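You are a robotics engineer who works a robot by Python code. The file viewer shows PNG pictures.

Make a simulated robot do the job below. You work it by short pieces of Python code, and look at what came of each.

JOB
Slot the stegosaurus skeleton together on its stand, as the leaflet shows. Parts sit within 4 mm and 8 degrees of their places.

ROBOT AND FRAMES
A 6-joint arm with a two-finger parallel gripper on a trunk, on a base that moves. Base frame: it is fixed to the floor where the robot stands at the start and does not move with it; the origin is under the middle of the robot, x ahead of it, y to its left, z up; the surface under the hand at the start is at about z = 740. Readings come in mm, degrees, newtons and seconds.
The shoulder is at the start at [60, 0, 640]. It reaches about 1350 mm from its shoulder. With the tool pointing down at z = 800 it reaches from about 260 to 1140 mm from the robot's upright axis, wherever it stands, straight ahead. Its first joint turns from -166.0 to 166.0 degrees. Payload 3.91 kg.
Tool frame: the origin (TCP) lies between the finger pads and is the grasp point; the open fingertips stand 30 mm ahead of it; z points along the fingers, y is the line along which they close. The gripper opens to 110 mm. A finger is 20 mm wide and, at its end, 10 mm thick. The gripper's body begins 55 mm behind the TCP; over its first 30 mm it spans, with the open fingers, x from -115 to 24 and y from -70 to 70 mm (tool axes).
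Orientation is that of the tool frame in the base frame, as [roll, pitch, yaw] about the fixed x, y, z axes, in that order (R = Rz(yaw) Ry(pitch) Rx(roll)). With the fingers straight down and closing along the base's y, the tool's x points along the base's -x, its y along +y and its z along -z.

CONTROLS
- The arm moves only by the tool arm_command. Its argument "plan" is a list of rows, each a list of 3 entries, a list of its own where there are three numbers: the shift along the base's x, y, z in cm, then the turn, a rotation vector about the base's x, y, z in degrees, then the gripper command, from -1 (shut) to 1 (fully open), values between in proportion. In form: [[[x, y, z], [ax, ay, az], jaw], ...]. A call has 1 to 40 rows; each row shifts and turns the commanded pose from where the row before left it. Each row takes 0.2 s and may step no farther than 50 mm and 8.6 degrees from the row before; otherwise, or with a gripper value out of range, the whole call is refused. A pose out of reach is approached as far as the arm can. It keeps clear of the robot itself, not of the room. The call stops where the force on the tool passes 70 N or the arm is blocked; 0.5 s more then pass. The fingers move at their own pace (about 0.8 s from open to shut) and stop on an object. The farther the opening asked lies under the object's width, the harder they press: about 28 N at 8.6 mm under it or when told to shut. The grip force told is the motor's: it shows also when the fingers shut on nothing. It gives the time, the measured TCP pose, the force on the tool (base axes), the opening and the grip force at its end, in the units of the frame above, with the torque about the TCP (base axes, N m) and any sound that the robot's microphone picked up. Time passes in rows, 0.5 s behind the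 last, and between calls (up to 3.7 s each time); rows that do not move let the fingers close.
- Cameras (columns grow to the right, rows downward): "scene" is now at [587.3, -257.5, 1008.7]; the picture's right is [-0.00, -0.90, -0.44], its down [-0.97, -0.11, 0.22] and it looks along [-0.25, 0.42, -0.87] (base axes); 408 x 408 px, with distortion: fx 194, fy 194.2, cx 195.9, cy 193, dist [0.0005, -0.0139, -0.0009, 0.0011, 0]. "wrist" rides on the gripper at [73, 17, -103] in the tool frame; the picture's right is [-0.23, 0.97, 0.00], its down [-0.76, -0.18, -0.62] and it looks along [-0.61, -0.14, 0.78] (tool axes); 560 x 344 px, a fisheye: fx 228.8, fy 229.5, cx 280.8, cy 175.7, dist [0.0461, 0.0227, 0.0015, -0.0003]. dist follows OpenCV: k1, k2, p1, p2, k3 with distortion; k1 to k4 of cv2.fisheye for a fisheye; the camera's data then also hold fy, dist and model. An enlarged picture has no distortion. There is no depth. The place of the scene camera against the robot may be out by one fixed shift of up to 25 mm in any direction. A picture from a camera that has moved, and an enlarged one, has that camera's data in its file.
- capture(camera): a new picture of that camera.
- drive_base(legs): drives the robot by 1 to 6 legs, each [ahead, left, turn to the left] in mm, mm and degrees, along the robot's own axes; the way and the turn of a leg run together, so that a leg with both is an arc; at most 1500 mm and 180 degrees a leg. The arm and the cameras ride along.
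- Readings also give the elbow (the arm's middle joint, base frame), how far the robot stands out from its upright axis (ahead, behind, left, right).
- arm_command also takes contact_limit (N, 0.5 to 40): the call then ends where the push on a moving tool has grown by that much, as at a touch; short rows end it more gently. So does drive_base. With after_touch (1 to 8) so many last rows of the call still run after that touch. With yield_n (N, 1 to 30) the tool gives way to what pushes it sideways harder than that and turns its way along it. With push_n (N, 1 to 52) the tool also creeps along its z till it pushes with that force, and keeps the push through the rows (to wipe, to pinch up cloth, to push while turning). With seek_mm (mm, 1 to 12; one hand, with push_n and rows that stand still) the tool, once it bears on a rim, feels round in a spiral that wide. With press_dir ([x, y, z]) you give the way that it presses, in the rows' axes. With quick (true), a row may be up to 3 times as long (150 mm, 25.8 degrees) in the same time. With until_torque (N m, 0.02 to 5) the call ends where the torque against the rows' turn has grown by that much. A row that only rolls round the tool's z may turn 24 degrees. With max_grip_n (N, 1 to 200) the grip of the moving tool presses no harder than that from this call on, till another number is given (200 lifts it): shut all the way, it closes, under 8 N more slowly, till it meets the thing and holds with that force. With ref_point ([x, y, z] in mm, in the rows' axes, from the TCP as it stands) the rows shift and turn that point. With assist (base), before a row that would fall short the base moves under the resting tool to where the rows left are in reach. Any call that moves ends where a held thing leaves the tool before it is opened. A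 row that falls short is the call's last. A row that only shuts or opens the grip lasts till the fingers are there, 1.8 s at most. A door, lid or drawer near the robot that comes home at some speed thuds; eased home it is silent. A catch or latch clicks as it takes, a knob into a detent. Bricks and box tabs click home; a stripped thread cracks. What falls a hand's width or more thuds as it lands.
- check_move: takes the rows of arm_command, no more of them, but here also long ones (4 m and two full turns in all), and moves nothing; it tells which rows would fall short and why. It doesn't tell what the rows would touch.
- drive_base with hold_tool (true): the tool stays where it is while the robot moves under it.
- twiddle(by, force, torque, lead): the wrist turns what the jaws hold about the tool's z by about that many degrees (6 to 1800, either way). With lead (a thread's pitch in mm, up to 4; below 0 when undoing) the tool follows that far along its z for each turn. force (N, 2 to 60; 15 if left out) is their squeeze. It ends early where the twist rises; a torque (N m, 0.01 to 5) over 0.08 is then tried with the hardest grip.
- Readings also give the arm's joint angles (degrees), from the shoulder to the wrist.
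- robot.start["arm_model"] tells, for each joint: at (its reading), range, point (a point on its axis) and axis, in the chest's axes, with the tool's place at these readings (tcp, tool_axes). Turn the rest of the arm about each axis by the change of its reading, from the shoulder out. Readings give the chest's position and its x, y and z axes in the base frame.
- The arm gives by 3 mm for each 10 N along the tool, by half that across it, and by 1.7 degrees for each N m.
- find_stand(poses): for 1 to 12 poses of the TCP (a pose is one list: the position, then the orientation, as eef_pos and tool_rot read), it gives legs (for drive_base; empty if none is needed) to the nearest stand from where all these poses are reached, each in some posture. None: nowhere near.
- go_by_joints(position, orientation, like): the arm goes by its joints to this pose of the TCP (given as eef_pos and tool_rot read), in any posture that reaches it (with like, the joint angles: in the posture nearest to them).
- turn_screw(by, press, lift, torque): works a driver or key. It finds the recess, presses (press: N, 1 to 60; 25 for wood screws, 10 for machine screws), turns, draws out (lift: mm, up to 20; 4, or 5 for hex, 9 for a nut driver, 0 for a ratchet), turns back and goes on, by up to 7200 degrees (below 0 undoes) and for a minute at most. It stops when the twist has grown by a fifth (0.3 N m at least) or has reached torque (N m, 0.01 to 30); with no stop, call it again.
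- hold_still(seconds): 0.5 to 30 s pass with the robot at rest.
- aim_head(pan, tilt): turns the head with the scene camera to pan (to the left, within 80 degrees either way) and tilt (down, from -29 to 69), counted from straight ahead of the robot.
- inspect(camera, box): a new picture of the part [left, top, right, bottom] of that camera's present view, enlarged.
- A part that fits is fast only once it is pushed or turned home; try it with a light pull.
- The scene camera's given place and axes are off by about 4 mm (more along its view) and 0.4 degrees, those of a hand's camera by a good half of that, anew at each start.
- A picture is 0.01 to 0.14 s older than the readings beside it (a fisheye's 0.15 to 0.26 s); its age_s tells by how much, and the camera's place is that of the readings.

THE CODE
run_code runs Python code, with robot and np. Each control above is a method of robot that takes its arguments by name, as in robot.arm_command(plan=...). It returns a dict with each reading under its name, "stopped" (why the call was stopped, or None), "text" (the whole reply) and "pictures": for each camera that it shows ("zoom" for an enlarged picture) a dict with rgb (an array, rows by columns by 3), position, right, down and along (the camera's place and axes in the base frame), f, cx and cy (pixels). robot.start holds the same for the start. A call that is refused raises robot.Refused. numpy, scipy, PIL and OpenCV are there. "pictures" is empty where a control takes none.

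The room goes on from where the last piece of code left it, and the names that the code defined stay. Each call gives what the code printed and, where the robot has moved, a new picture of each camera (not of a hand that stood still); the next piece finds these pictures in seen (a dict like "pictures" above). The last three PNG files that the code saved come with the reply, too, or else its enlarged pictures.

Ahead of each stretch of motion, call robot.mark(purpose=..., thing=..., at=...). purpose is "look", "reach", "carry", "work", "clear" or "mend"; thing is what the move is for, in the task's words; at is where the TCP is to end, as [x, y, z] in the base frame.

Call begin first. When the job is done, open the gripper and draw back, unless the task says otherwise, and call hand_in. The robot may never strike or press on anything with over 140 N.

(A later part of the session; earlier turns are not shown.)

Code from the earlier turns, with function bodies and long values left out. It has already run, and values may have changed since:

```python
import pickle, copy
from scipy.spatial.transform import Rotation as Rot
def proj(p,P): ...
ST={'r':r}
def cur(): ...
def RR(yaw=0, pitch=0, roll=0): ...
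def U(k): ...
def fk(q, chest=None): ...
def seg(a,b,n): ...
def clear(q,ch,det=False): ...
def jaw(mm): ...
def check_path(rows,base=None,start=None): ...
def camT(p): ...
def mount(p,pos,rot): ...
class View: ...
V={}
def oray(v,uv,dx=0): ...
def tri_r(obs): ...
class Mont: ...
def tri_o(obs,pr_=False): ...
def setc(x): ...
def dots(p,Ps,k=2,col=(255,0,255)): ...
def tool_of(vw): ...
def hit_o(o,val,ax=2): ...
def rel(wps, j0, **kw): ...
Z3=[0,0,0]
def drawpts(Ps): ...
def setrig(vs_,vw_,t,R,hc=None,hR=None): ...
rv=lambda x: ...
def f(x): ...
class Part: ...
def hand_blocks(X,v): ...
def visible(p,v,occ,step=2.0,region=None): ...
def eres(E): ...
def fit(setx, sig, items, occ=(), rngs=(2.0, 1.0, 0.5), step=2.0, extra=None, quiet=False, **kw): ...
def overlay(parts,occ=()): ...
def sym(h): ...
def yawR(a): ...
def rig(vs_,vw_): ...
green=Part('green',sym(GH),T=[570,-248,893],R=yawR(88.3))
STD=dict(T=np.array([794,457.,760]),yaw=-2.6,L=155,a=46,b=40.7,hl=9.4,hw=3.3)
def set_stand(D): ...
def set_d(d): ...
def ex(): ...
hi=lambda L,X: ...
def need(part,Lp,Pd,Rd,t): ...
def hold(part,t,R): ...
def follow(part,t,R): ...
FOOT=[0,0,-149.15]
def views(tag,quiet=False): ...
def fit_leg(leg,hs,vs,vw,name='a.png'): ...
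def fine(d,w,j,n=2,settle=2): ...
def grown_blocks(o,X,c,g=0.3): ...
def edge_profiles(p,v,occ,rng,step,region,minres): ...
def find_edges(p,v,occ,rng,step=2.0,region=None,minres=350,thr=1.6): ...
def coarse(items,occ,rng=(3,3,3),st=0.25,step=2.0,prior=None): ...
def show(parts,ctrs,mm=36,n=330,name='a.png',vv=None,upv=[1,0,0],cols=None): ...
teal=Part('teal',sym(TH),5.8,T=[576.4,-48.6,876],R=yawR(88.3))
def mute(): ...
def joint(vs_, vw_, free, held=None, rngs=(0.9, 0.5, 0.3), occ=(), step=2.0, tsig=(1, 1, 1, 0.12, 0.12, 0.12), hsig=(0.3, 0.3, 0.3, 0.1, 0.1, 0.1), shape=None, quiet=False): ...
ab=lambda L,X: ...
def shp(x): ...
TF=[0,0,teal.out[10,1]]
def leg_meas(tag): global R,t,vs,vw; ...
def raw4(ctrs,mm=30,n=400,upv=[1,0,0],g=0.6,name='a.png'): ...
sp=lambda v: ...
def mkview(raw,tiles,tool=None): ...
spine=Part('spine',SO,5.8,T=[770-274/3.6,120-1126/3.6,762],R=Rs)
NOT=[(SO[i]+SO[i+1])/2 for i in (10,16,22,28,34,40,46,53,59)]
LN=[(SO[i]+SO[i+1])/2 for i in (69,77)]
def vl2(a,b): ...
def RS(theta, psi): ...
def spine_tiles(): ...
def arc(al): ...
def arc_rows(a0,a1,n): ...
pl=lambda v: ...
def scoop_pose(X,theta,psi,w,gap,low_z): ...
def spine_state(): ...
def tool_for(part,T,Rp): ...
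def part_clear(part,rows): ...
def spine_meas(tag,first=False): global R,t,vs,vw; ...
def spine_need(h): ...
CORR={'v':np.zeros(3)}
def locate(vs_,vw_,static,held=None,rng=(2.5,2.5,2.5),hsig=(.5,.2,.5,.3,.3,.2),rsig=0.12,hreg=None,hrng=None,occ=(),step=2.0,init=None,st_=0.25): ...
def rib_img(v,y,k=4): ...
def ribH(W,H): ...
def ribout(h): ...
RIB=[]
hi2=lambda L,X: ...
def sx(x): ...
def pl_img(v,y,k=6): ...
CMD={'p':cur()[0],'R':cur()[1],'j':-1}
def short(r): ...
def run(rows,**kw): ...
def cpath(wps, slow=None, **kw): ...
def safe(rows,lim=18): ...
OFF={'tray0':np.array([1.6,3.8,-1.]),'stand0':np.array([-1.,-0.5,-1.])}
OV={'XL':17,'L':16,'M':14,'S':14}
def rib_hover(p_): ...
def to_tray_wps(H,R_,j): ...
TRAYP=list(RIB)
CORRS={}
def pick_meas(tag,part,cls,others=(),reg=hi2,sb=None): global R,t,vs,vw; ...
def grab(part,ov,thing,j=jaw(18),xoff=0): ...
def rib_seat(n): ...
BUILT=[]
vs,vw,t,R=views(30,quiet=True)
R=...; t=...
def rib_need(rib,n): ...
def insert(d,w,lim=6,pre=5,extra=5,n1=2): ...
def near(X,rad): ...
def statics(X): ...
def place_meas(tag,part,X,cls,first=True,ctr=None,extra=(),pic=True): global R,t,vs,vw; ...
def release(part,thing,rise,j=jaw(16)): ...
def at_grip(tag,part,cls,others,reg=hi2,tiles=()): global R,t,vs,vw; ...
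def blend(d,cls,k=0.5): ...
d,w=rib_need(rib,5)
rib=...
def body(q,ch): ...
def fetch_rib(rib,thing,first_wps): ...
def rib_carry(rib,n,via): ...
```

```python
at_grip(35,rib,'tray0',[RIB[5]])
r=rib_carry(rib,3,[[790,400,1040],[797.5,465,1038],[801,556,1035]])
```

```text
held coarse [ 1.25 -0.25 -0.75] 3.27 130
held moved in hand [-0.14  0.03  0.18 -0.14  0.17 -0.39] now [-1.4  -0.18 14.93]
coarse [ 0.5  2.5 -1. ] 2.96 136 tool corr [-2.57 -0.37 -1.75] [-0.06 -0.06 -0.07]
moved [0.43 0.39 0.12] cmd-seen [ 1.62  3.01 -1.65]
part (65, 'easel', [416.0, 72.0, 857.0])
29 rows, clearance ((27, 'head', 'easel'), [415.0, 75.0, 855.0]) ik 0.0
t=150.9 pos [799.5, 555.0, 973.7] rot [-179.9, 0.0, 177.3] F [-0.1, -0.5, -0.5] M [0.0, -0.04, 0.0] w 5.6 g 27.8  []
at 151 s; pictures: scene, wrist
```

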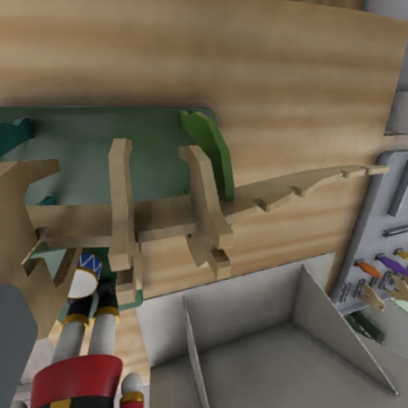

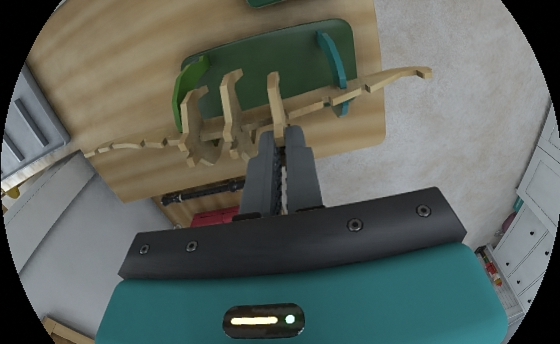

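```python
place_meas(36,rib,NOT[2][0],'stand0'); d,w=rib_need(rib,3)
```

```text
held coarse [0.   0.25 0.  ] 3.49 153
held moved in hand [-0.02 -0.07 -0.05  0.05  0.    0.17] now [-1.41 -0.   14.89]
coarse [-1.  -1.5  0.5] 2.7 373 tool corr [-0.3  -0.28  1.07] [0.13 0.01 0.13]
notch off [ -0.08   0.34 -27.1 ] tcp shift [ -0.34   0.31 -27.11] turn [ 0.04 -0.31 -0.45] cmd-seen [-2.03  1.3  -1.33] reading-seen [-0.36  0.06 -3.08]
at 151 s; pictures: a.png
```

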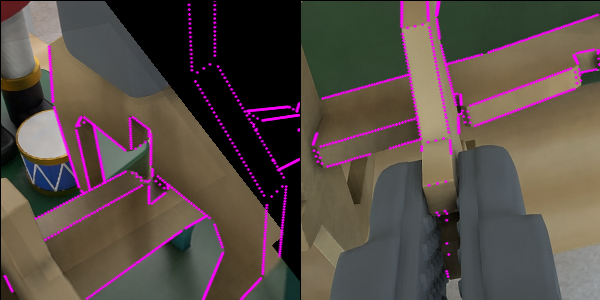

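```python
def views(tag,quiet=False):
    pw=robot.capture(camera='wrist')['pictures']['wrist']; ps=robot.capture(camera='scene')['pictures']['scene']
    vw=View('wrist',pw); vs=View('scene',ps); t,R=rig(vs,vw)
    vs.width=vw.width=ST['r']['width']; V['s%s'%tag],V['w%s'%tag]=vs,vw; vw.rd=ST['r']
    if not quiet: print('tool',t,Rot.from_matrix(R).as_euler('xyz',degrees=True),'reading-tool',np.array(ST['r']['eef_pos'])-t)
    return vs,vw,t,R
NV=[40]
def tag(): NV[0]+=1; return NV[0]
def seat_rib(rib,n,d,w,thing):
    assert np.hypot(*d[:2])<3.5
    r=insert(blend(d,'stand0'),w*0.7,pre=4,n1=1)
    place_meas(tag(),rib,NOT[n-1][0],'stand0',first=False,pic=False); d,w=rib_need(rib,n)
    assert abs(d[2])<1.2 and np.hypot(*d[:2])<2,'not seated'
    release(rib,thing,30)
seat_rib(rib,3,d,w,'second-size rib')
rib=RIB[0]; r=fetch_rib(rib,'third-size rib',[[798,490,1003],[780,400,1008]])
assert 5<r['width']<7
at_grip(tag(),rib,'tray0',[RIB[2]],tiles=[('s',[130,150,260,280]),('s',[200,120,350,290]),('w',[130,85,250,205])])
r=rib_carry(rib,6,[[785,370,1010],[795.6,436,1000]])
place_meas(tag(),rib,NOT[5][0],'stand0'); d,w=rib_need(rib,6)
```

```text
t=153.9 pos [798.6, 555.1, 946.6] rot [-179.8, 0.4, 176.8] F [1.2, 0.1, 0.2] M [0.02, -0.05, -0.02] w 5.6 g 28.3 STOP: stopped in row 11: the force on the tool changed by as much  []
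sank 27.1 of 27.1
held coarse [0. 0. 0.] 2.07 152
held moved in hand [ 0.12  0.03 -0.24 -0.07 -0.06 -0.02] now [-1.53 -0.02 15.11]
coarse [0.5 0.5 0.5] 2.7 299 tool corr [0.48 0.46 1.06] [-0.    0.12  0.02]
notch off [ 0.24  0.1  -0.31] tcp shift [ 0.3  -0.08 -0.31] turn [0.21 0.07 0.15] cmd-seen [-1.73  1.01 -3.38] reading-seen [-0.63 -0.24 -3.38]
t=155.5 pos [797.8, 555.2, 975.7] rot [-179.8, 0.2, 176.9] F [-0.1, 0.9, -0.1] M [0.0, 0.03, 0.01] w 19.7 g 0.1  []
33 rows, clearance ((52, 'wcam', 'nut'), [798.0, 545.0, 981.0]) ik 0.0
t=163.5 pos [408.4, -205.3, 834.3] rot [-179.8, 0.0, 177.9] F [0.3, -1.6, 3.6] M [-0.06, 0.06, 0.06] w 5.3 g 27.5  []
Traceback (most recent call last):
  File "code115", line 19, in <module>
    at_grip(tag(),rib,'tray0',[RIB[2]],tiles=[('s',[130,150,260,280]),('s',[200,120,350,290]),('w',[130,85,250,205])])
    ~~~~~~~^^^^^^^^^^^^^^^^^^^^^^^^^^^^^^^^^^^^^^^^^^^^^^^^^^^^^^^^^^^^^^^^^^^^^^^^^^^^^^^^^^^^^^^^^^^^^^^^^^^^^^^^^^^
  File "code108", line 6, in at_grip
    for o in others: vs.around(o.w([0,0,-25])-CORR['v'],70); vw.around(o.w([0,0,-25])-CORR['v'],55)
                     ~~~~~~~~~^^^^^^^^^^^^^^^^^^^^^^^^^^^^^
  File "code28", line 14, in around
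    return s.add([u-half,v-half,u+half,v+half])
           ~~~~~^^^^^^^^^^^^^^^^^^^^^^^^^^^^^^^
  File "code28", line 7, in add
    z=robot.inspect(camera=s.cam,box=[int(round(b)) for b in box])['pictures']['zoom']
                                          ~~~~~^^^
ValueError: cannot convert float NaN to integer
at 164 s; pictures: scene, wrist
```

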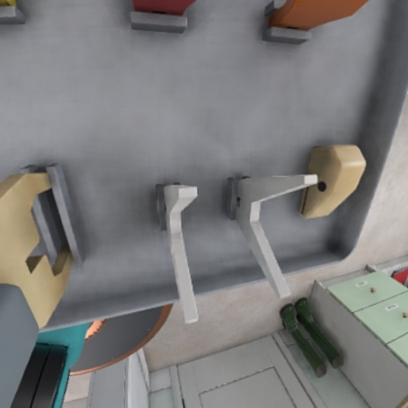

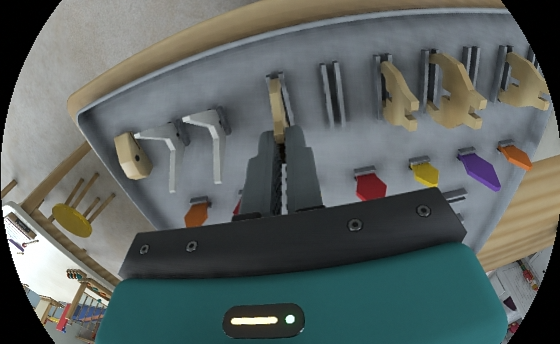

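```python
def _around(s,P,half):
    q=dict(s.raw); q['position']=s.c; q['right'],q['down'],q['along']=s.R
    u,v=proj(q,P); H,W=s.raw['rgb'].shape[:2]
    if not np.isfinite(u) or u<-half or v<-half or u>W+half or v>H+half: return None
    u=np.clip(u,half,W-half); v=np.clip(v,half,H-half)
    return s.add([u-half,v-half,u+half,v+half])
View.around=_around
at_grip(42,rib,'tray0',[RIB[2]],tiles=[('s',[120,170,280,330]),('s',[215,150,365,305]),('s',[285,130,385,230]),('w',[130,85,250,205]),('w',[90,110,190,200])])
r=rib_carry(rib,6,[[785,370,1010],[795.6,436,1000]])
place_meas(tag(),rib,NOT[5][0],'stand0'); d,w=rib_need(rib,6)
```

```text
held coarse [ 0.75  0.25 -0.75] 3.21 124
held moved in hand [ 0.04 -0.38  0.14 -0.5  -0.11 -0.09] now [-0.7  -0.1  16.89]
coarse [-0.5  1.5  0.5] 2.93 99 tool corr [-3.31 -0.98 -0.4 ] [-0.14  0.03  0.03]
moved [-2.63 -1.05 -1.37] cmd-seen [ 1.7   3.68 -2.63]
part (81, 'easel', [623.0, 112.0, 1030.0])
29 rows, clearance ((57, 'head', 'wall'), [621.0, 114.0, 1030.0]) ik 0.0
t=171.9 pos [793.6, 439.5, 971.3] rot [179.8, -0.1, 177.4] F [-0.4, -0.4, -1.0] M [-0.01, -0.03, -0.02] w 5.3 g 27.5  []
held coarse [0. 0. 0.] 3.46 137
held moved in hand [-0.14  0.06  0.12  0.2   0.27  0.02] now [-0.84 -0.04 17.01]
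coarse [-0. -0. -1.] 2.64 276 tool corr [0.39 0.12 0.28] [0.13 0.09 0.17]
notch off [  0.81   0.84 -27.55] tcp shift [  0.43   1.08 -27.55] turn [-0.26 -0.42 -0.33] cmd-seen [-1.31  1.99 -1.61] reading-seen [-0.89 -0.27 -2.27]
at 172 s; pictures: scene, wrist, a.png
```

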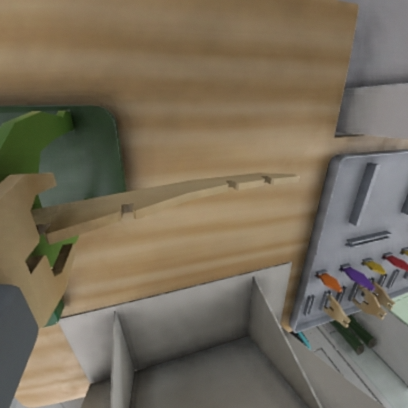

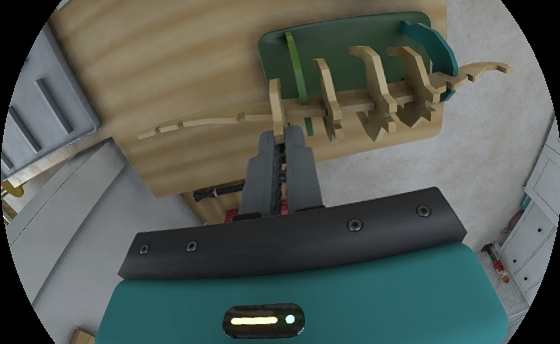

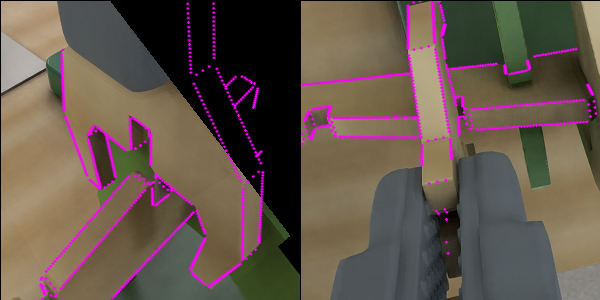

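```python
seat_rib(rib,6,d,w,'third-size rib')
OFF['tray0']=np.array([1.2,2.8,-0.8])
rib=RIB[3]; r=fetch_rib(rib,'third-size rib',[[775,380,1000]])
assert 5<r['width']<7
at_grip(tag(),rib,'tray0',[RIB[2]])
r=rib_carry(rib,2,[[790,385,1034],[797,455,1034],[800.3,535,1032],[803,594,1016]])
place_meas(tag(),rib,NOT[1][0],'stand0'); d,w=rib_need(rib,2)
```

```text
t=174.5 pos [794.0, 440.1, 944.3] rot [-179.6, 0.4, 176.9] F [1.4, 0.2, 5.1] M [0.03, 0.0, 0.0] w 5.3 g 28.1  []
sank 27.0 of 27.6
held coarse [0. 0. 0.] 2.17 139
held moved in hand [ 0.13 -0.02 -0.23 -0.04 -0.47 -0.04] now [-0.75 -0.05 16.92]
coarse [-0. -0.  1.] 2.35 230 tool corr [0.4  0.64 1.49] [-0.19  0.17  0.28]
notch off [ 0.33  0.24 -0.79] tcp shift [ 0.73 -0.29 -0.78] turn [0.59 0.44 0.03] cmd-seen [-1.17  1.14 -7.2 ] reading-seen [-0.45 -1.06 -2.31]
t=177.0 pos [793.8, 440.8, 968.9] rot [-179.9, 0.2, 176.9] F [0.1, 0.3, -0.1] M [0.0, 0.02, 0.01] w 19.3 g 0.2  []
27 rows, clearance ((62, 'head', 'wall'), [622.0, 133.0, 1013.0]) ik 0.0
t=183.4 pos [410.1, -68.5, 834.3] rot [-180.0, 0.0, 177.9] F [-0.7, -1.2, 2.4] M [-0.11, 0.02, 0.02] w 5.4 g 27.9  []
held coarse [ 2.   -0.25  0.25] 2.97 115
held moved in hand [-0.15  0.    0.1  -0.18  0.14 -0.28] now [-2.16 -0.17 15.85]
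coarse [-0.   3.  -0.5] 2.75 130 tool corr [-2.82 -0.1  -1.57] [-0.09  0.1   0.11]
moved [-0.06  0.18  0.24] cmd-seen [ 3.41  2.31 -0.89]
part (74, 'easel', [616.0, 120.0, 1029.0])
30 rows, clearance ((46, 'wcam', 'nut'), [799.0, 595.0, 965.0]) ik 0.0
t=190.1 pos [801.1, 593.4, 964.5] rot [-179.7, -0.2, 177.4] F [0.0, -0.1, 0.3] M [0.0, 0.0, -0.05] w 5.4 g 27.7  []
held coarse [0. 0. 0.] 3.26 132
held moved in hand [-0.07  0.16  0.09  0.05  0.2   0.06] now [-2.24 -0.01 15.94]
coarse [-0.5 -0.5 -1. ] 3.38 288 tool corr [-0.08  0.22  0.54] [0.03 0.02 0.11]
notch off [ -0.54  -0.59 -27.64] tcp shift [ -1.05  -0.88 -27.67] turn [ 0.35 -0.59 -0.49] cmd-seen [-2.61  0.19 -1.98] reading-seen [-0.37 -0.92 -2.92]
at 190 s; pictures: scene, wrist, a.png
```

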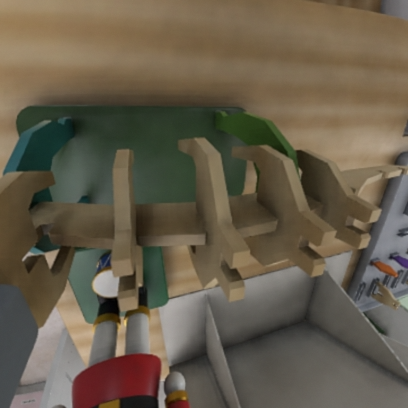

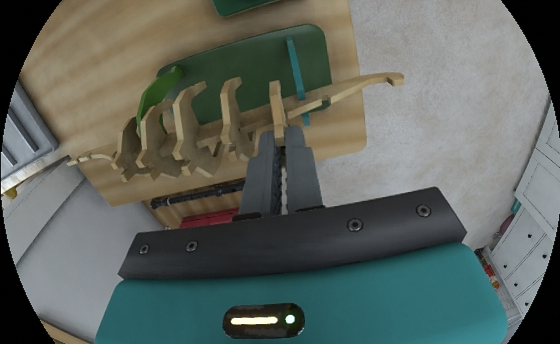

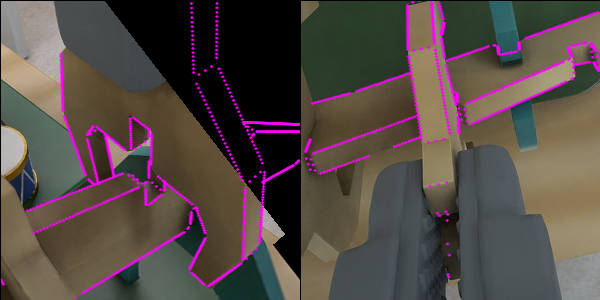

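```python
seat_rib(rib,2,d,w,'third-size rib')
OFF['tray0']=np.array([2.0,2.3,-0.8])
rib=RIB[2]; r=fetch_rib(rib,'smallest rib',[[800,560,990],[797,490,1000],[780,400,1008]])
assert 5<r['width']<7
at_grip(tag(),rib,'tray0',[RIB[5]])
r=rib_carry(rib,7,[[780,335,1000],[793.8,398,985]])
place_meas(tag(),rib,NOT[6][0],'stand0'); d,w=rib_need(rib,7)
```

```text
t=193.1 pos [798.1, 592.9, 937.8] rot [179.8, 0.4, 176.8] F [1.1, -0.4, 0.8] M [0.02, -0.08, 0.03] w 5.4 g 27.8 STOP: stopped in row 11: the force on the tool changed by as much  []
sank 26.7 of 27.7
held coarse [ 0.25  0.   -0.25] 1.89 134
held moved in hand [ 0.45 -0.02 -0.58 -0.08 -0.58  0.05] now [-2.25 -0.   16.05]
coarse [1.  0.5 0.5] 2.8 263 tool corr [1.44 0.69 0.39] [ 0.1   0.35 -0.22]
notch off [-0.    0.2  -0.24] tcp shift [ 0.14  0.25 -0.23] turn [-0.08  0.16  0.5 ] cmd-seen [-2.4   0.74 -2.19] reading-seen [-2.42 -0.35 -2.19]
t=194.5 pos [798.6, 591.2, 966.8] rot [180.0, 0.2, 176.8] F [-0.6, -0.5, 1.4] M [0.0, 0.02, -0.04] w 19.5 g 0.1  []
32 rows, clearance ((46, 'wcam', 'nut'), [799.0, 584.0, 975.0]) ik 0.0
t=201.4 pos [410.8, -114.5, 821.8] rot [-179.7, 0.0, 177.8] F [0.5, -0.3, 1.5] M [-0.03, 0.04, 0.0] w 5.2 g 28.5  []
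held coarse [-0.25  0.25  0.75] 2.98 85
held moved in hand [-0.05 -0.32  0.03 -0.53 -0.03 -0.08] now [ 0.2  -0.08 15.28]
coarse [-0.5  1.5  0.5] 3.11 100 tool corr [-3.25 -0.85 -0.6 ] [-0.02  0.08 -0.06]
moved [-0.77 -0.6   1.48] cmd-seen [ 2.59  2.7  -1.56]
part (79, 'easel', [617.0, 113.0, 1028.0])
26 rows, clearance ((61, 'head', 'wall'), [616.0, 115.0, 1028.0]) ik 0.0
t=206.9 pos [793.9, 401.9, 954.4] rot [179.9, -0.2, 177.4] F [0.2, 0.5, 0.3] M [0.01, -0.01, -0.02] w 5.2 g 28.1  []
held coarse [0. 0. 0.] 2.86 118
held moved in hand [-0.19  0.07  0.29  0.02  0.47  0.05] now [ 0.01 -0.01 15.56]
coarse [-1.5 -1.5 -0.5] 2.09 306 tool corr [ 0.28 -0.88  0.12] [0.21 0.34 0.31]
notch off [  0.2    1.7  -27.04] tcp shift [ -0.29   2.25 -27.03] turn [-0.64 -0.56 -0.59] cmd-seen [-1.88  3.07 -1.35] reading-seen [-0.29  1.3  -3.23]
at 207 s; pictures: scene, wrist, a.png
```

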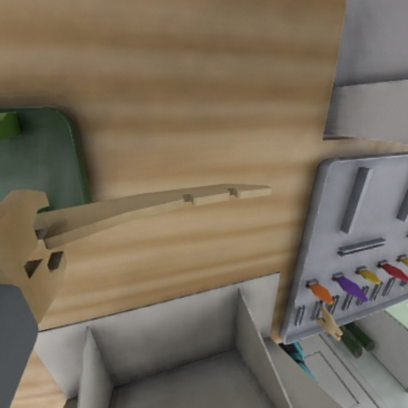

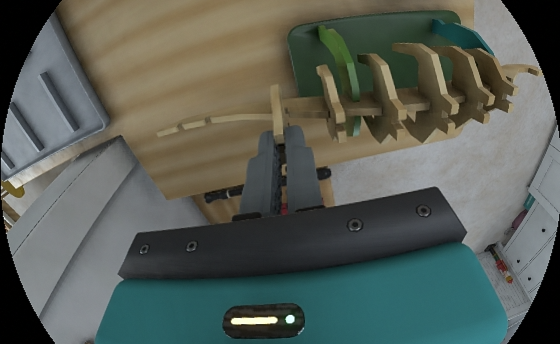

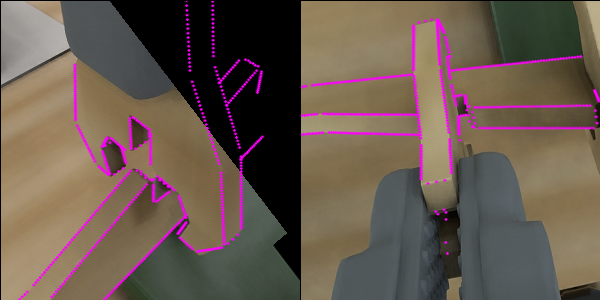

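```python
def rib_cmd(rib,n,w,k=0.4):
    dR=rv(w*k); Lp=rib.w([0,0,-34.17]); return dR@(t-Lp)+spine.w([NOT[n-1][0],0,NOT[n-1][1]])-t,w*k/0.7
d,w=rib_cmd(rib,7,w); seat_rib(rib,7,d,w,'smallest rib')
rib=RIB[5]; r=fetch_rib(rib,'smallest rib',[[772,345,990]])
assert 5<r['width']<7
vs,vw,t,R=views(tag(),quiet=True); follow(rib,t,R); vs.around(rib.w([0,0,-30]),80); vw.around(rib.w([0,0,-30]),55)
locate(vs,vw,[],rib,hrng=(3,.5,3),hsig=(.7,.15,.7,.3,1,.3),hreg=hi2,init=[-3,-1,-1])
r=rib_carry(rib,1,[[789,350,1028],[795.5,425,1028],[800.5,535,1028],[803.2,596,1012],[804.9,632,992]])
place_meas(tag(),rib,NOT[0][0],'stand0'); d,w=rib_need(rib,1)
```

```text
t=209.7 pos [793.5, 401.9, 924.3] rot [-179.7, 0.2, 176.8] F [0.3, -0.3, 3.3] M [0.09, -0.04, -0.01] w 5.2 g 28.0  []
sank 30.1 of 27.0
held coarse [0. 0. 0.] 2.29 117
held moved in hand [ 0.16 -0.04 -0.33  0.05 -0.53  0.09] now [ 0.01 -0.06 15.47]
coarse [-0.  1. -0.] 1.47 254 tool corr [ 0.17 -0.06  0.46] [ 0.08  0.1  -0.06]
notch off [0.57 0.2  3.79] tcp shift [0.94 0.15 3.79] turn [0.05 0.43 0.46] cmd-seen [-0.99  1.8  -2.29] reading-seen [ 0.25 -0.8  -2.23]
Traceback (most recent call last):
  File "code119", line 4, in <module>
    d,w=rib_cmd(rib,7,w); seat_rib(rib,7,d,w,'smallest rib')
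                          ~~~~~~~~^^^^^^^^^^^^^^^^^^^^^^^^^^
  File "code115", line 14, in seat_rib
    assert abs(d[2])<1.2 and np.hypot(*d[:2])<2,'not seated'
           ^^^^^^^^^^^^^^^^^^^^^^^^^^^^^^^^^^^^
AssertionError: not seated
at 210 s; pictures: scene, wrist
```

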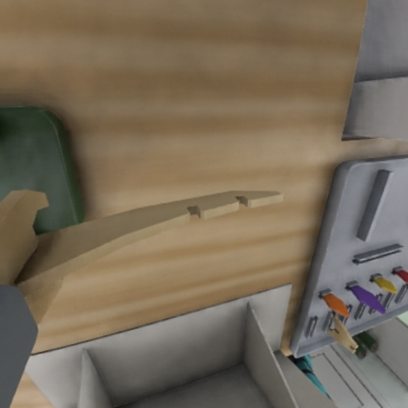

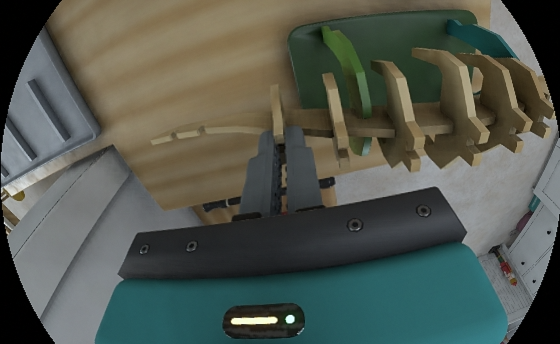

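```python
SP_FIT=(spine.T.copy(),spine.R.copy())
def spine_pose(items,angs=np.arange(-1,5.1,0.5),pivot=(0,0,0)):
    best=[]
    for a in angs:
        spine.R=SP_FIT[1]@rv([0,-a,0]); spine.T=SP_FIT[0]+SP_FIT[1]@pivot-spine.R@pivot
        sh=coarse(items,[rib,green,teal]+BUILT,(1,1,1.5),st=0.5,step=4); best.append((sh[1],a,spine.T+sh[0],spine.R.copy()))
    best.sort(key=lambda b:-b[0]); print([(b[0],b[1]) for b in best[:4]]); spine.T,spine.R=best[0][2:]
    T0,Rg=spine.T.copy(),spine.R.copy()
    def sx(x): spine.R=Rg@rv(x[3:]); spine.T=T0+x[:3]
    fit(sx,[1,1,1,.7,1,.5],items,occ=[rib,green,teal]+BUILT,rngs=(1,.5,.3),step=3)
    print('spine shift',spine.T-SP_FIT[0],'turn',Rot.from_matrix(SP_FIT[1].T@spine.R).as_rotvec(degrees=True),'front notch',spine.w([LN[1][0],0,LN[1][1]]))
vs.add([150,160,300,260]); vw.add([140,90,260,170]); vw.add([400,20,550,150])
rig(vs,vw)
spine_pose([(spine,vs),(spine,vw)])
Mont([vw.crop(spine.w([0,0,0]),420,1400,h=500)],1).save(overlay([spine,rib,green,teal],BUILT))
```

```text
[(np.float64(2.42), np.float64(4.5)), (np.float64(2.13), np.float64(4.0)), (np.float64(2.05), np.float64(5.0)), (np.float64(1.31), np.float64(3.5))]
fit [('spine', 's', 150, 0.05), ('spine', 'w', 191, 0.05)]
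spine shift [-0.45 -0.5  -0.25] turn [-0.16 -4.31 -0.23] front notch [804.15 612.66 879.53]
at 210 s; pictures: a.png
```

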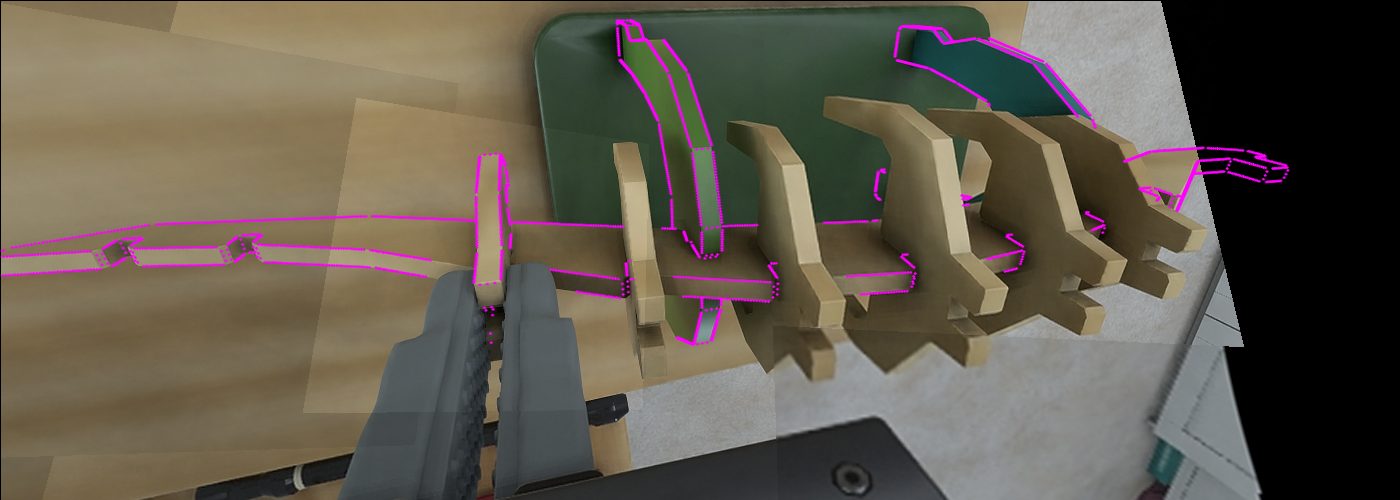

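```python
robot.mark(purpose='mend',thing='spine',at=(cur()[0]+[0,0,4.5]).tolist())
r=run(fine([0.3,0,4.6],Z3,-1,n=5,settle=2))
vs,vw,t,R=views(tag()); follow(rib,t,R)
for b in ([150,160,300,260],[0,170,150,320]): vs.add(b)
for b in ([140,90,260,170],[400,20,550,150],[230,60,400,190]): vw.add(b)
spine_pose([(spine,vs),(spine,vw)]); print('rib off',spine.w([NOT[6][0],0,NOT[6][1]])-rib.w([0,0,-34.17]))
Mont([vw.crop(spine.w([0,0,0]),420,1200,h=430)],1).save(overlay([spine,rib,green,teal],BUILT))
```

```text
t=211.2 pos [792.6, 402.7, 927.9] rot [-179.5, 0.2, 176.9] F [-0.3, 0.3, 1.3] M [-0.01, 0.02, -0.01] w 5.2 g 27.7  []
tool [793.92 402.95 930.21] [-179.42    0.35  176.92] reading-tool [-1.32 -0.25 -2.31]
[(np.float64(2.17), np.float64(-0.5)), (np.float64(2.01), np.float64(0.0)), (np.float64(2.01), np.float64(0.5)), (np.float64(1.23), np.float64(1.0))]
fit [('spine', 's', 163, 0.05), ('spine', 'w', 203, 0.04)]
spine shift [-0.25  0.03 -0.28] turn [-0.28 -0.01  0.24] front notch [803.13 612.35 868.02]
rib off [-0.22  0.16 -0.18]
at 211 s; pictures: scene, wrist, a.png
```

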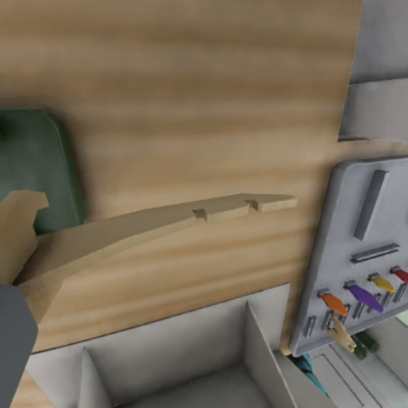

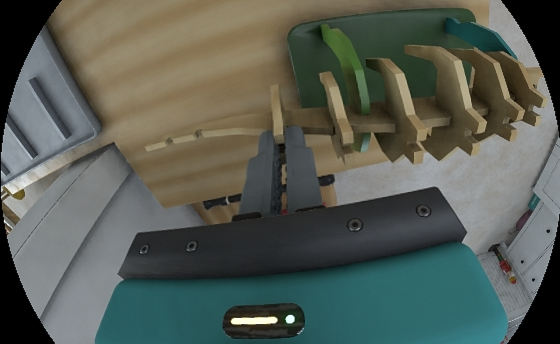

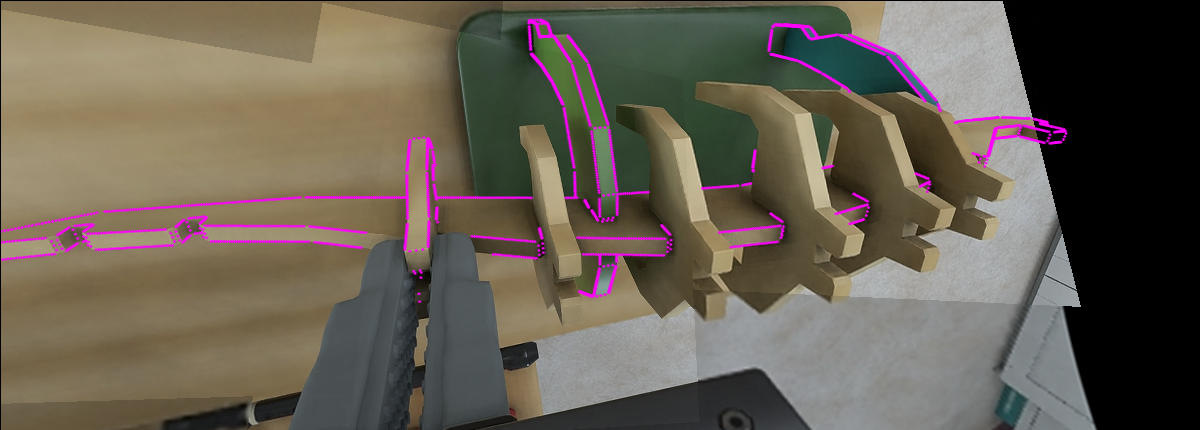

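```python
release(rib,'smallest rib',30)
rib=RIB[5]; r=fetch_rib(rib,'smallest rib',[[772,345,990]])
assert 5<r['width']<7
vs,vw,t,R=views(tag(),quiet=True); follow(rib,t,R); vs.around(rib.w([0,0,-30]),80); vw.around(rib.w([0,0,-30]),55)
locate(vs,vw,[],rib,hrng=(3,.5,3),hsig=(.7,.15,.7,.3,1,.3),hreg=hi2,init=[-3,-1,-1])
spine.T,spine.R=SP_FIT[0].copy(),SP_FIT[1].copy()
r=rib_carry(rib,1,[[789,350,1028],[795.5,425,1028],[800.5,535,1028],[803.2,596,1012],[804.9,632,992]])
place_meas(tag(),rib,NOT[0][0],'stand0'); d,w=rib_need(rib,1)
```

```text
t=212.7 pos [791.7, 401.9, 956.7] rot [-179.4, 0.1, 176.9] F [0.1, -0.3, -0.3] M [0.03, 0.0, -0.02] w 19.7 g 0.0  []
26 rows, clearance ((51, 'hand', 'easel'), [490.0, 26.0, 942.0]) ik 0.0
t=219.2 pos [416.2, 24.5, 821.9] rot [-179.8, 0.0, 177.9] F [-2.0, -0.8, 2.7] M [-0.17, 0.08, 0.08] w 5.3 g 27.5  []
held coarse [0.  0.  1.5] 3.25 107
held moved in hand [ 0.1   0.01 -0.01 -0.26  0.35 -0.11] now [ 0.1   0.   14.49]
part (80, 'easel', [608.0, 95.0, 1025.0])
31 rows, clearance ((25, 'fore', 'nuttop'), [803.0, 632.0, 948.0]) ik 0.0
t=226.3 pos [802.4, 629.7, 947.3] rot [-179.7, -0.2, 177.4] F [-0.1, 0.0, 0.2] M [0.01, -0.01, 0.04] w 5.3 g 27.9  []
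held coarse [0. 0. 0.] 3.48 116
held moved in hand [-0.05  0.04  0.04  0.12  0.09  0.03] now [ 0.05  0.04 14.53]
coarse [-0.   2.5  1. ] 2.39 273 tool corr [0.43 2.57 1.11] [-0.11  0.05  0.  ]
notch off [  2.42  -0.84 -27.47] tcp shift [  1.73  -1.21 -27.46] turn [ 0.44 -0.82 -0.13] cmd-seen [-0.19 -0.26 -1.12] reading-seen [-0.7  -3.03 -1.96]
at 226 s; pictures: scene, wrist, a.png
```

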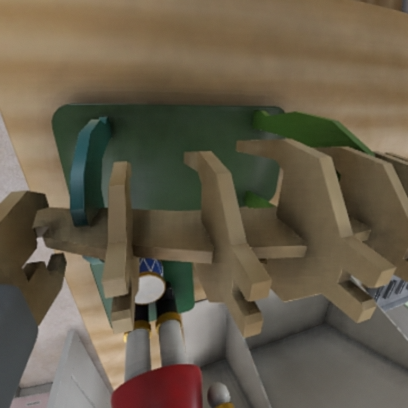

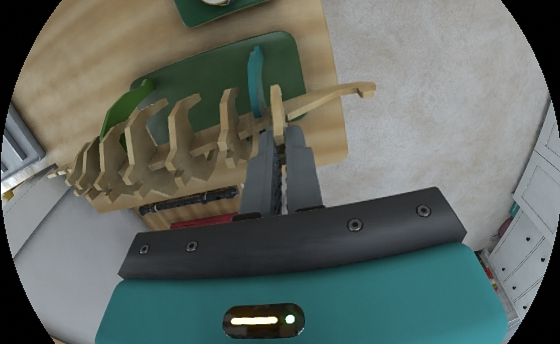

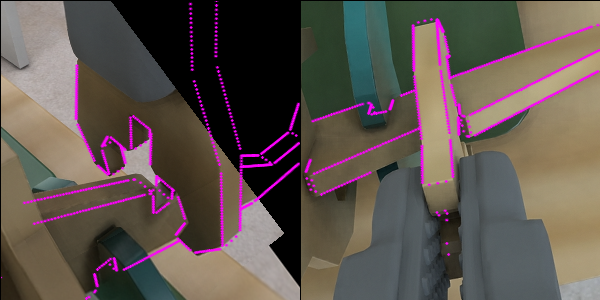

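```python
for b in ([40,170,170,300],[170,130,330,310],[280,140,408,320]): vs.add(b)
for b in ([130,60,260,190],[280,60,390,130],[50,90,180,220]): vw.add(b)
t,R=rig(vs,vw); follow(rib,t,R); hold(rib,t,R)
shs=coarse([(green,v,ab) for v in (vs,vw)]+[(teal,v,ab) for v in (vs,vw)],[rib,spine]+BUILT,(3,3,3),st=0.5); print('legs',shs)
print('spine',coarse([(spine,v,near(170,110)) for v in (vs,vw)],[rib,green,teal]+BUILT,(4,4,4),st=0.5))
for b in BUILT: print(b.name,coarse([(b,v) for v in (vs,vw)],[rib,spine,green,teal]+BUILT,(3,3,3),st=0.5))
Mont([vs.crop(spine.w([150,0,0]),90,600,upv=[0,0,1]),vw.crop(spine.w([180,0,-10]),130,600)],2).save(overlay([rib,spine,teal],BUILT))
```

```text
legs (array([-1., -2.,  0.]), np.float64(2.68), 367)
spine (array([-1. , -3. ,  0.5]), np.float64(2.47), 436)
rib4XL (array([-1., -1., -1.]), np.float64(2.25), 359)
rib1L (array([-1. , -2.5, -0.5]), np.float64(2.37), 249)
rib6L (array([-0.5, -2.5, -0.5]), np.float64(2.25), 399)
rib0M (array([-1. , -2. , -0.5]), np.float64(2.95), 173)
rib3M (array([-0.5, -1. , -0.5]), np.float64(1.86), 168)
rib2S (array([-1.5, -1. ,  1. ]), np.float64(3.12), 141)
at 226 s; pictures: a.png
```

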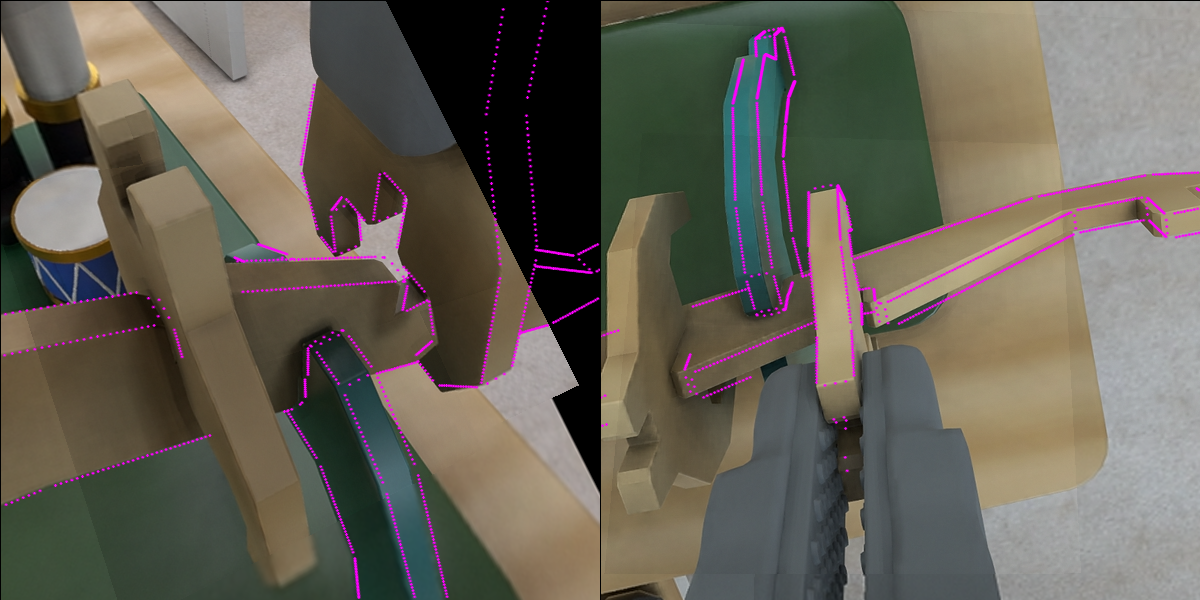

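```python
CORR['v']=np.array([1,2.7,-0.3])
t,R=locate(vs,vw,statics(171),rib,rng=(1.5,1.5,1.5),occ=BUILT,step=2.5)
fr=[(rib,None,[0,0,-8],(.3,.1,.3,.2,.3,.2)),(spine,None,[76,0,-9],(.5,.5,.3,1,.2,.3)),(green,ab,FOOT,(.2,.2,.15,.7,.2,.2)),(teal,ab,TF,(.2,.2,.15,.7,.2,.2))]+[(b,None,[0,0,-34],(.5,.5,.3,3,2,2)) for b in BUILT]
t,R=joint(vs,vw,fr,held=rib,rngs=(1.2,.6,.3),step=3)
d,w=rib_need(rib,1); CORRS['stand0']=np.array([.5,1,.5])
print(spine.T-SP_FIT[0],Rot.from_matrix(SP_FIT[1].T@spine.R).as_rotvec(degrees=True))
Mont([vs.crop(spine.w([150,0,0]),90,500,upv=[0,0,1]),vw.crop(spine.w([180,0,-10]),130,500)],2).save(overlay([rib,spine,teal]+BUILT))
```

```text
held moved in hand [-0.12 -0.02  0.18  0.02 -0.12 -0.01] now [ 0.05  0.04 14.53]
coarse [-0.25 -0.5   0.25] 2.49 377 tool corr [1.03 2.26 0.07] [-0.05  0.2   0.01]
fit [('rib5S', 's', 11, 0.06), ('rib5S', 'w', 53, 0.04), ('spine', 's', 123, 0.06), ('spine', 'w', 309, 0.07), ('green', 's', 40, 0.11), ('green', 'w', 99, 0.08), ('teal', 's', 42, 0.06), ('teal', 'w', 100, 0.06), ('rib4XL', 's', 132, 0.08), ('rib4XL', 'w', 170, 0.06), ('rib1L', 's', 72, 0.05), ('rib1L', 'w', 133, 0.05), ('rib6L', 's', 92, 0.04), ('rib6L', 'w', 187, 0.05), ('rib0M', 's', 29, 0.03), ('rib0M', 'w', 100, 0.04), ('rib3M', 's', 78, 0.04), ('rib3M', 'w', 112, 0.05), ('rib2S', 's', 19, 0.03), ('rib2S', 'w', 80, 0.05)]
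tool [-0.19  0.18  0.11  0.03 -0.1   0.11] head [ 0.16 -1.58  0.21  0.11 -0.01 -0.06] [('rib5S', array([ 0.04,  0.01, -0.02, -0.04, -0.12, -0.  ])), ('spine', array([-0.03, -0.05,  0.  ,  0.14,  0.13, -0.02])), ('green', array([ 0.05,  0.31,  0.04,  0.25, -0.04, -0.07])), ('teal', array([-0.  , -0.16,  0.22,  0.02, -0.07, -0.13])), ('rib4XL', array([-0.03, -0.47, -0.21, -0.05, -0.36, -0.39])), ('rib1L', array([-0.02, -0.11,  0.01, -0.3 ,  0.08,  0.22])), ('rib6L', array([-0.27, -0.04, -0.27, -0.21, -0.11, -0.5 ])), ('rib0M', array([-0.17, -0.26, -0.43, -0.51, -0.49, -0.06])), ('rib3M', array([ 0.  , -0.05, -0.28,  0.11, -0.08, -0.08])), ('rib2S', array([ 0.2 , -0.04,  0.14, -1.04, -0.88, -0.45]))] []
notch off [  2.08  -0.81 -26.65] tcp shift [  1.48  -0.98 -26.65] turn [ 0.2  -0.71 -0.28] cmd-seen [-0.54 -0.15 -0.3 ] reading-seen [-1.05 -2.92 -1.13]
[ 0.04 -0.01  0.18] [ 0.14  0.13 -0.02]
at 226 s; pictures: a.png
```

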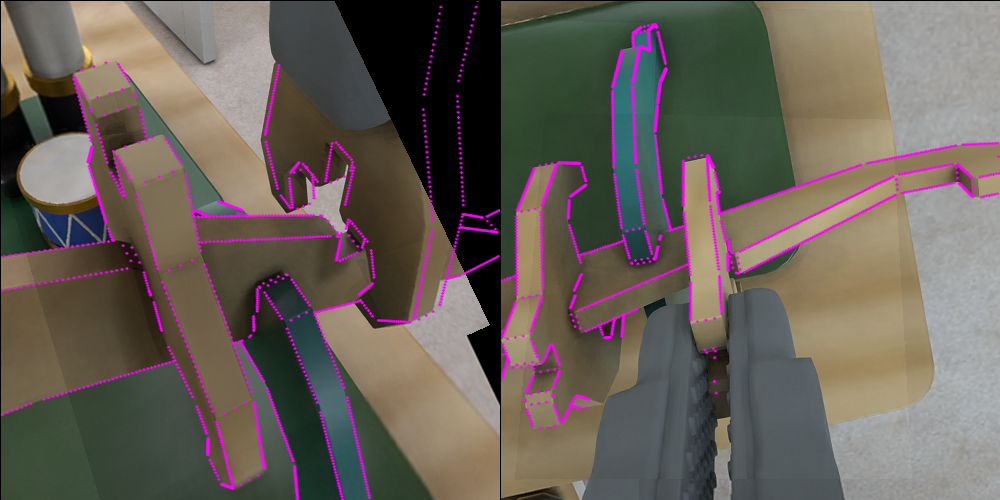

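```python
r=insert(np.array([1.3,0.0,-26.8]),np.array([0.1,-0.3,-0.1]),lim=3.5,pre=4,n1=2,extra=1.5)
place_meas(tag(),rib,NOT[0][0],'stand0',first=False); d,w=rib_need(rib,1)
```

```text
t=228.9 pos [804.4, 629.8, 919.1] rot [179.9, 0.3, 176.9] F [-1.1, -0.4, -0.3] M [0.0, 0.04, -0.05] w 5.3 g 28.1  []
sank 28.2 of 26.8
held coarse [0. 0. 0.] 2.14 115
held moved in hand [ 0.02 -0.02 -0.07  0.02 -0.23  0.13] now [ 0.08  0.01 14.49]
coarse [-0.5 -0.5  1. ] 2.21 257 tool corr [0.63 0.37 1.65] [0.21 0.43 0.43]
notch off [-0.67  0.32 -1.43] tcp shift [-1.03  0.66 -1.42] turn [-0.41 -0.43  0.08] cmd-seen [-1.76  1.45 -3.45] reading-seen [-1.57 -1.22 -4.19]
at 229 s; pictures: scene, wrist, a.png
```

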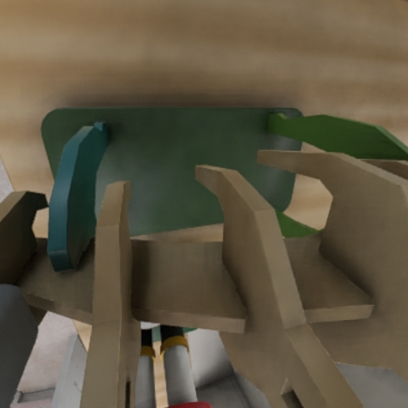

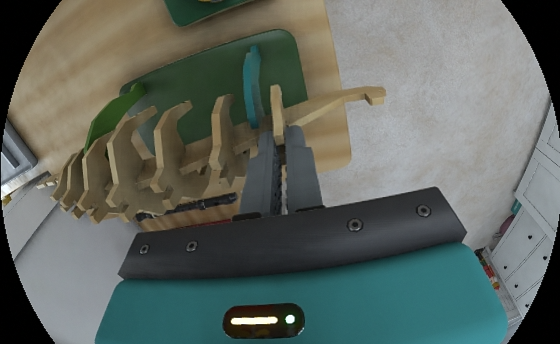

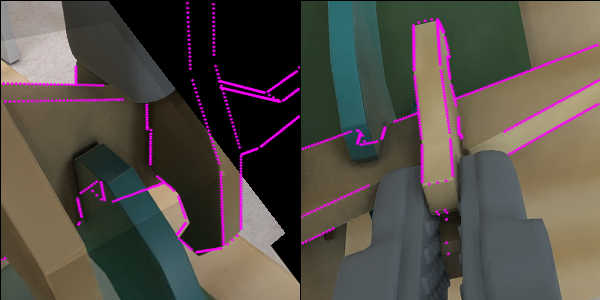

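```python
def plH(H):
    W=14.2+(H-41.5)/8; zw=-(18+(H-41.5)*0.625)
    return np.array([(2.8,0),(W,zw),(10.8,-H+13.4),(10.2,-H),(4.6,-H),(3.3,-H+1.3),(3.3,-H+8)])
PH={'purple':plH(65.5),'red':plH(57.5),'orange':plH(49.5),'yellow':plH(41.5)}
PL=[]
for i,(k,y) in enumerate(zip(['orange','red','yellow','red','yellow','purple','orange'],[-337,-270.6,-204.3,-138,-71.5,-5,61.5])):
    p_=Part('%s%d'%(k,i),sym(PH[k]),5.8,T=[501.3+0.0305*(y+204),y,743-PH[k][3,1]],R=yawR(88.25)); p_.kind=k; PL.append(p_)
vk=[6,7,12,13]; keys=[c+str(k) for k in vk for c in 'sw']
for p_ in PL:
    sh=coarse([(p_,V[k],hi2) for k in keys],PL,(3,4,3),st=0.5,step=4); p_.T+=sh[0]; print(p_.name,sh)
PT0=[p_.T.copy() for p_ in PL]; PH0=copy.deepcopy(PH); rig(V['s21'],V['w21']); V['s21'].c+=[2.3,-1.6,.3]; c21=V['s21'].c.copy()
def sx(x):
    for j,k in enumerate(PH0):
        h=PH0[k].copy(); e=x[5*j:5*j+5]; h[0,0]+=e[0]; h[1]+=e[1:3]; h[2]+=e[3:5]; PH[k]=h
    for i,p_ in enumerate(PL): p_.out=sym(PH[p_.kind]); p_.T=PT0[i]+x[20+5*i:23+5*i]; p_.R=yawR(88.25)@rv([x[23+5*i],0,x[24+5*i]])
    V['s21'].c=c21+x[55:58]
x,sd=fit(sx,[.4]*20+[1,1,1,1,.7]*7+[1.5]*3,[(p_,V[k],lambda L,X:X[:,2]>754.5) for p_ in PL for k in keys+['s21']],occ=PL,rngs=(1.4,.7,.35),step=3,quiet=True)
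for i,p_ in enumerate(PL): print(p_.name,p_.T,x[23+5*i:25+5*i])
for k in PH: print(k,PH[k][:3].ravel())
Mont([V['s21'].crop([505,-170,780],260,900,upv=[0,0,1],h=300),V['w13'].crop([505,0,780],200,900,upv=[0,0,1],h=300)],2).save(overlay(PL))
```

```text
orange0 (array([ 0. , -0.5,  0.5]), np.float64(4.0), 48)
red1 (array([ 0. , -0.5,  1. ]), np.float64(3.87), 144)
yellow2 (array([ 0.5, -0.5,  1. ]), np.float64(3.31), 164)
red3 (array([ 0.5, -0.5,  1.5]), np.float64(3.98), 192)
yellow4 (array([ 0.5, -0.5,  1. ]), np.float64(3.72), 145)
purple5 (array([ 0.5, -0.5,  1. ]), np.float64(3.03), 246)
orange6 (array([ 1., -1.,  1.]), np.float64(3.39), 184)
orange0 [ 497.09 -337.46  793.13] [-0.2  -0.34]
red1 [ 499.26 -270.98  801.7 ] [-0.07 -0.28]
yellow2 [ 501.39 -204.6   785.57] [-0.18 -0.37]
red3 [ 503.74 -138.5   801.66] [ 0.06 -0.2 ]
yellow4 [505.82 -72.01 785.53] [-0.06 -0.04]
purple5 [508.    -5.69 809.43] [-0.05 -0.14]
orange6 [510.16  60.48 793.22] [-0.35 -0.01]
purple [  2.94   0.    17.47 -32.87  10.66 -52.27]
red [  2.88   0.    16.45 -28.09  10.81 -44.39]
orange [  3.12   0.    15.47 -22.91  10.64 -36.07]
yellow [  2.92   0.    14.54 -18.38  10.84 -27.78]
at 229 s; pictures: a.png
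```

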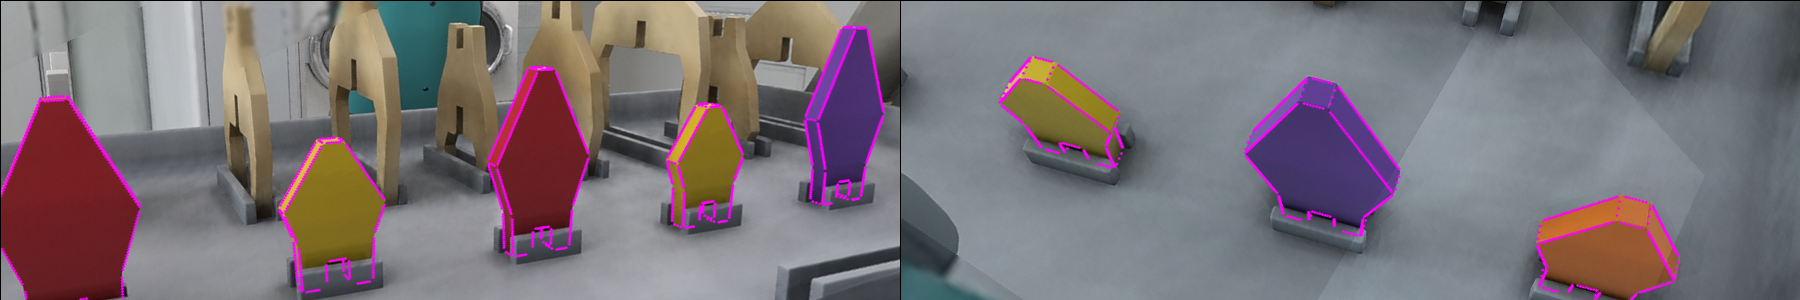

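```python
release(rib,'smallest rib',30)
TRAYP=list(PL); RIBAT={4:RIB[4],5:RIB[1],3:RIB[6],6:RIB[0],2:RIB[3],7:RIB[2],1:RIB[5]}
rib.T=rib_seat(1)
OFF.update({'tray-90':np.array([0,2,-1.3]),'tray90':np.array([-0.8,4.8,-1.3]),'stand-90':np.array([-4.5,-1.7,-1.5]),'stand90':np.array([-5,3,-1.5])})
CORRS.update({'tray-90':np.zeros(3),'tray90':np.array([1.2,-6.4,0]),'stand-90':np.array([2.8,3.6,1]),'stand90':np.array([3.8,-2.6,1])})
OV.update(purple=25,red=24,orange=22,yellow=19)
pl=PL[5]; j=jaw(20); H=pl.T+[0,0,43]+OFF['tray-90']; Rp=RR(-91.75)
robot.mark(purpose='reach',thing='purple plate',at=(pl.T+[0,0,5]).tolist())
rows=cpath([([802,600,985],RR(-2.7),j),([798,520,1005],RR(-4),j),([775,400,1012],RR(-15),j),([650,165,1010],RR(-55),j),([575,20,960],RR(-85),j),(H+[4,0,35],Rp,j),(H+[0,0,12],Rp,j)],slow=[0,0,-12],rnd=50)
r=run(safe(rows))
def pick_meas(tag_,part,cls,others=(),reg=lambda L,X:X[:,2]>754.5):
    global vs,vw,t,R
    vs,vw,t,R=views(tag_,quiet=True); CORR['v']=CORRS.get(cls,np.zeros(3)); c=part.w([0,0,-20])-CORR['v']
    vw.around(c,56); vs.around(c,70)
    for o in others: vw.around(o.w([0,0,-20])-CORR['v'],50); vs.around(o.w([0,0,-20])-CORR['v'],50)
    t,R=locate(vs,vw,[(part,reg)]+[(o,reg) for o in others],rng=(4,4,3),occ=[o for o in TRAYP if o is not part],st_=0.5); CORRS[cls]=CORR['v'].copy()
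    print('part top in tool',R.T@(part.T-t),'cmd-seen',CMD['p']-t,'reading-seen',cur()[0]-t)
    Mont([vs.crop(part.w([0,0,-25]),90,300),vw.crop(part.w([0,0,-15]),70,300)],2).save(overlay([part],TRAYP))
pick_meas(tag(),pl,'tray-90',[PL[4]])
```

```text
t=230.4 pos [803.9, 629.4, 948.3] rot [180.0, 0.2, 176.9] F [-0.2, 0.0, -0.5] M [0.01, 0.02, -0.03] w 19.6 g 0.1  []
26 rows, clearance ((33, 'fore', 'nuttop'), [804.0, 624.0, 959.0]) ik 0.0
t=236.6 pos [508.6, -6.3, 849.0] rot [-180.0, 0.0, 88.2] F [0.3, 0.8, 0.0] M [0.01, -0.01, 0.0] w 19.6 g 0.1  []
coarse [ 1.   3.  -0.5] 3.16 180 tool corr [ 1.31  3.05 -0.86] [-0.01  0.08 -0.14]
part top in tool [-2.19 -1.94 40.93] cmd-seen [-2.15 -0.08  0.78] reading-seen [-1.55 -2.69 -1.36]
at 237 s; pictures: scene, wrist, a.png
```

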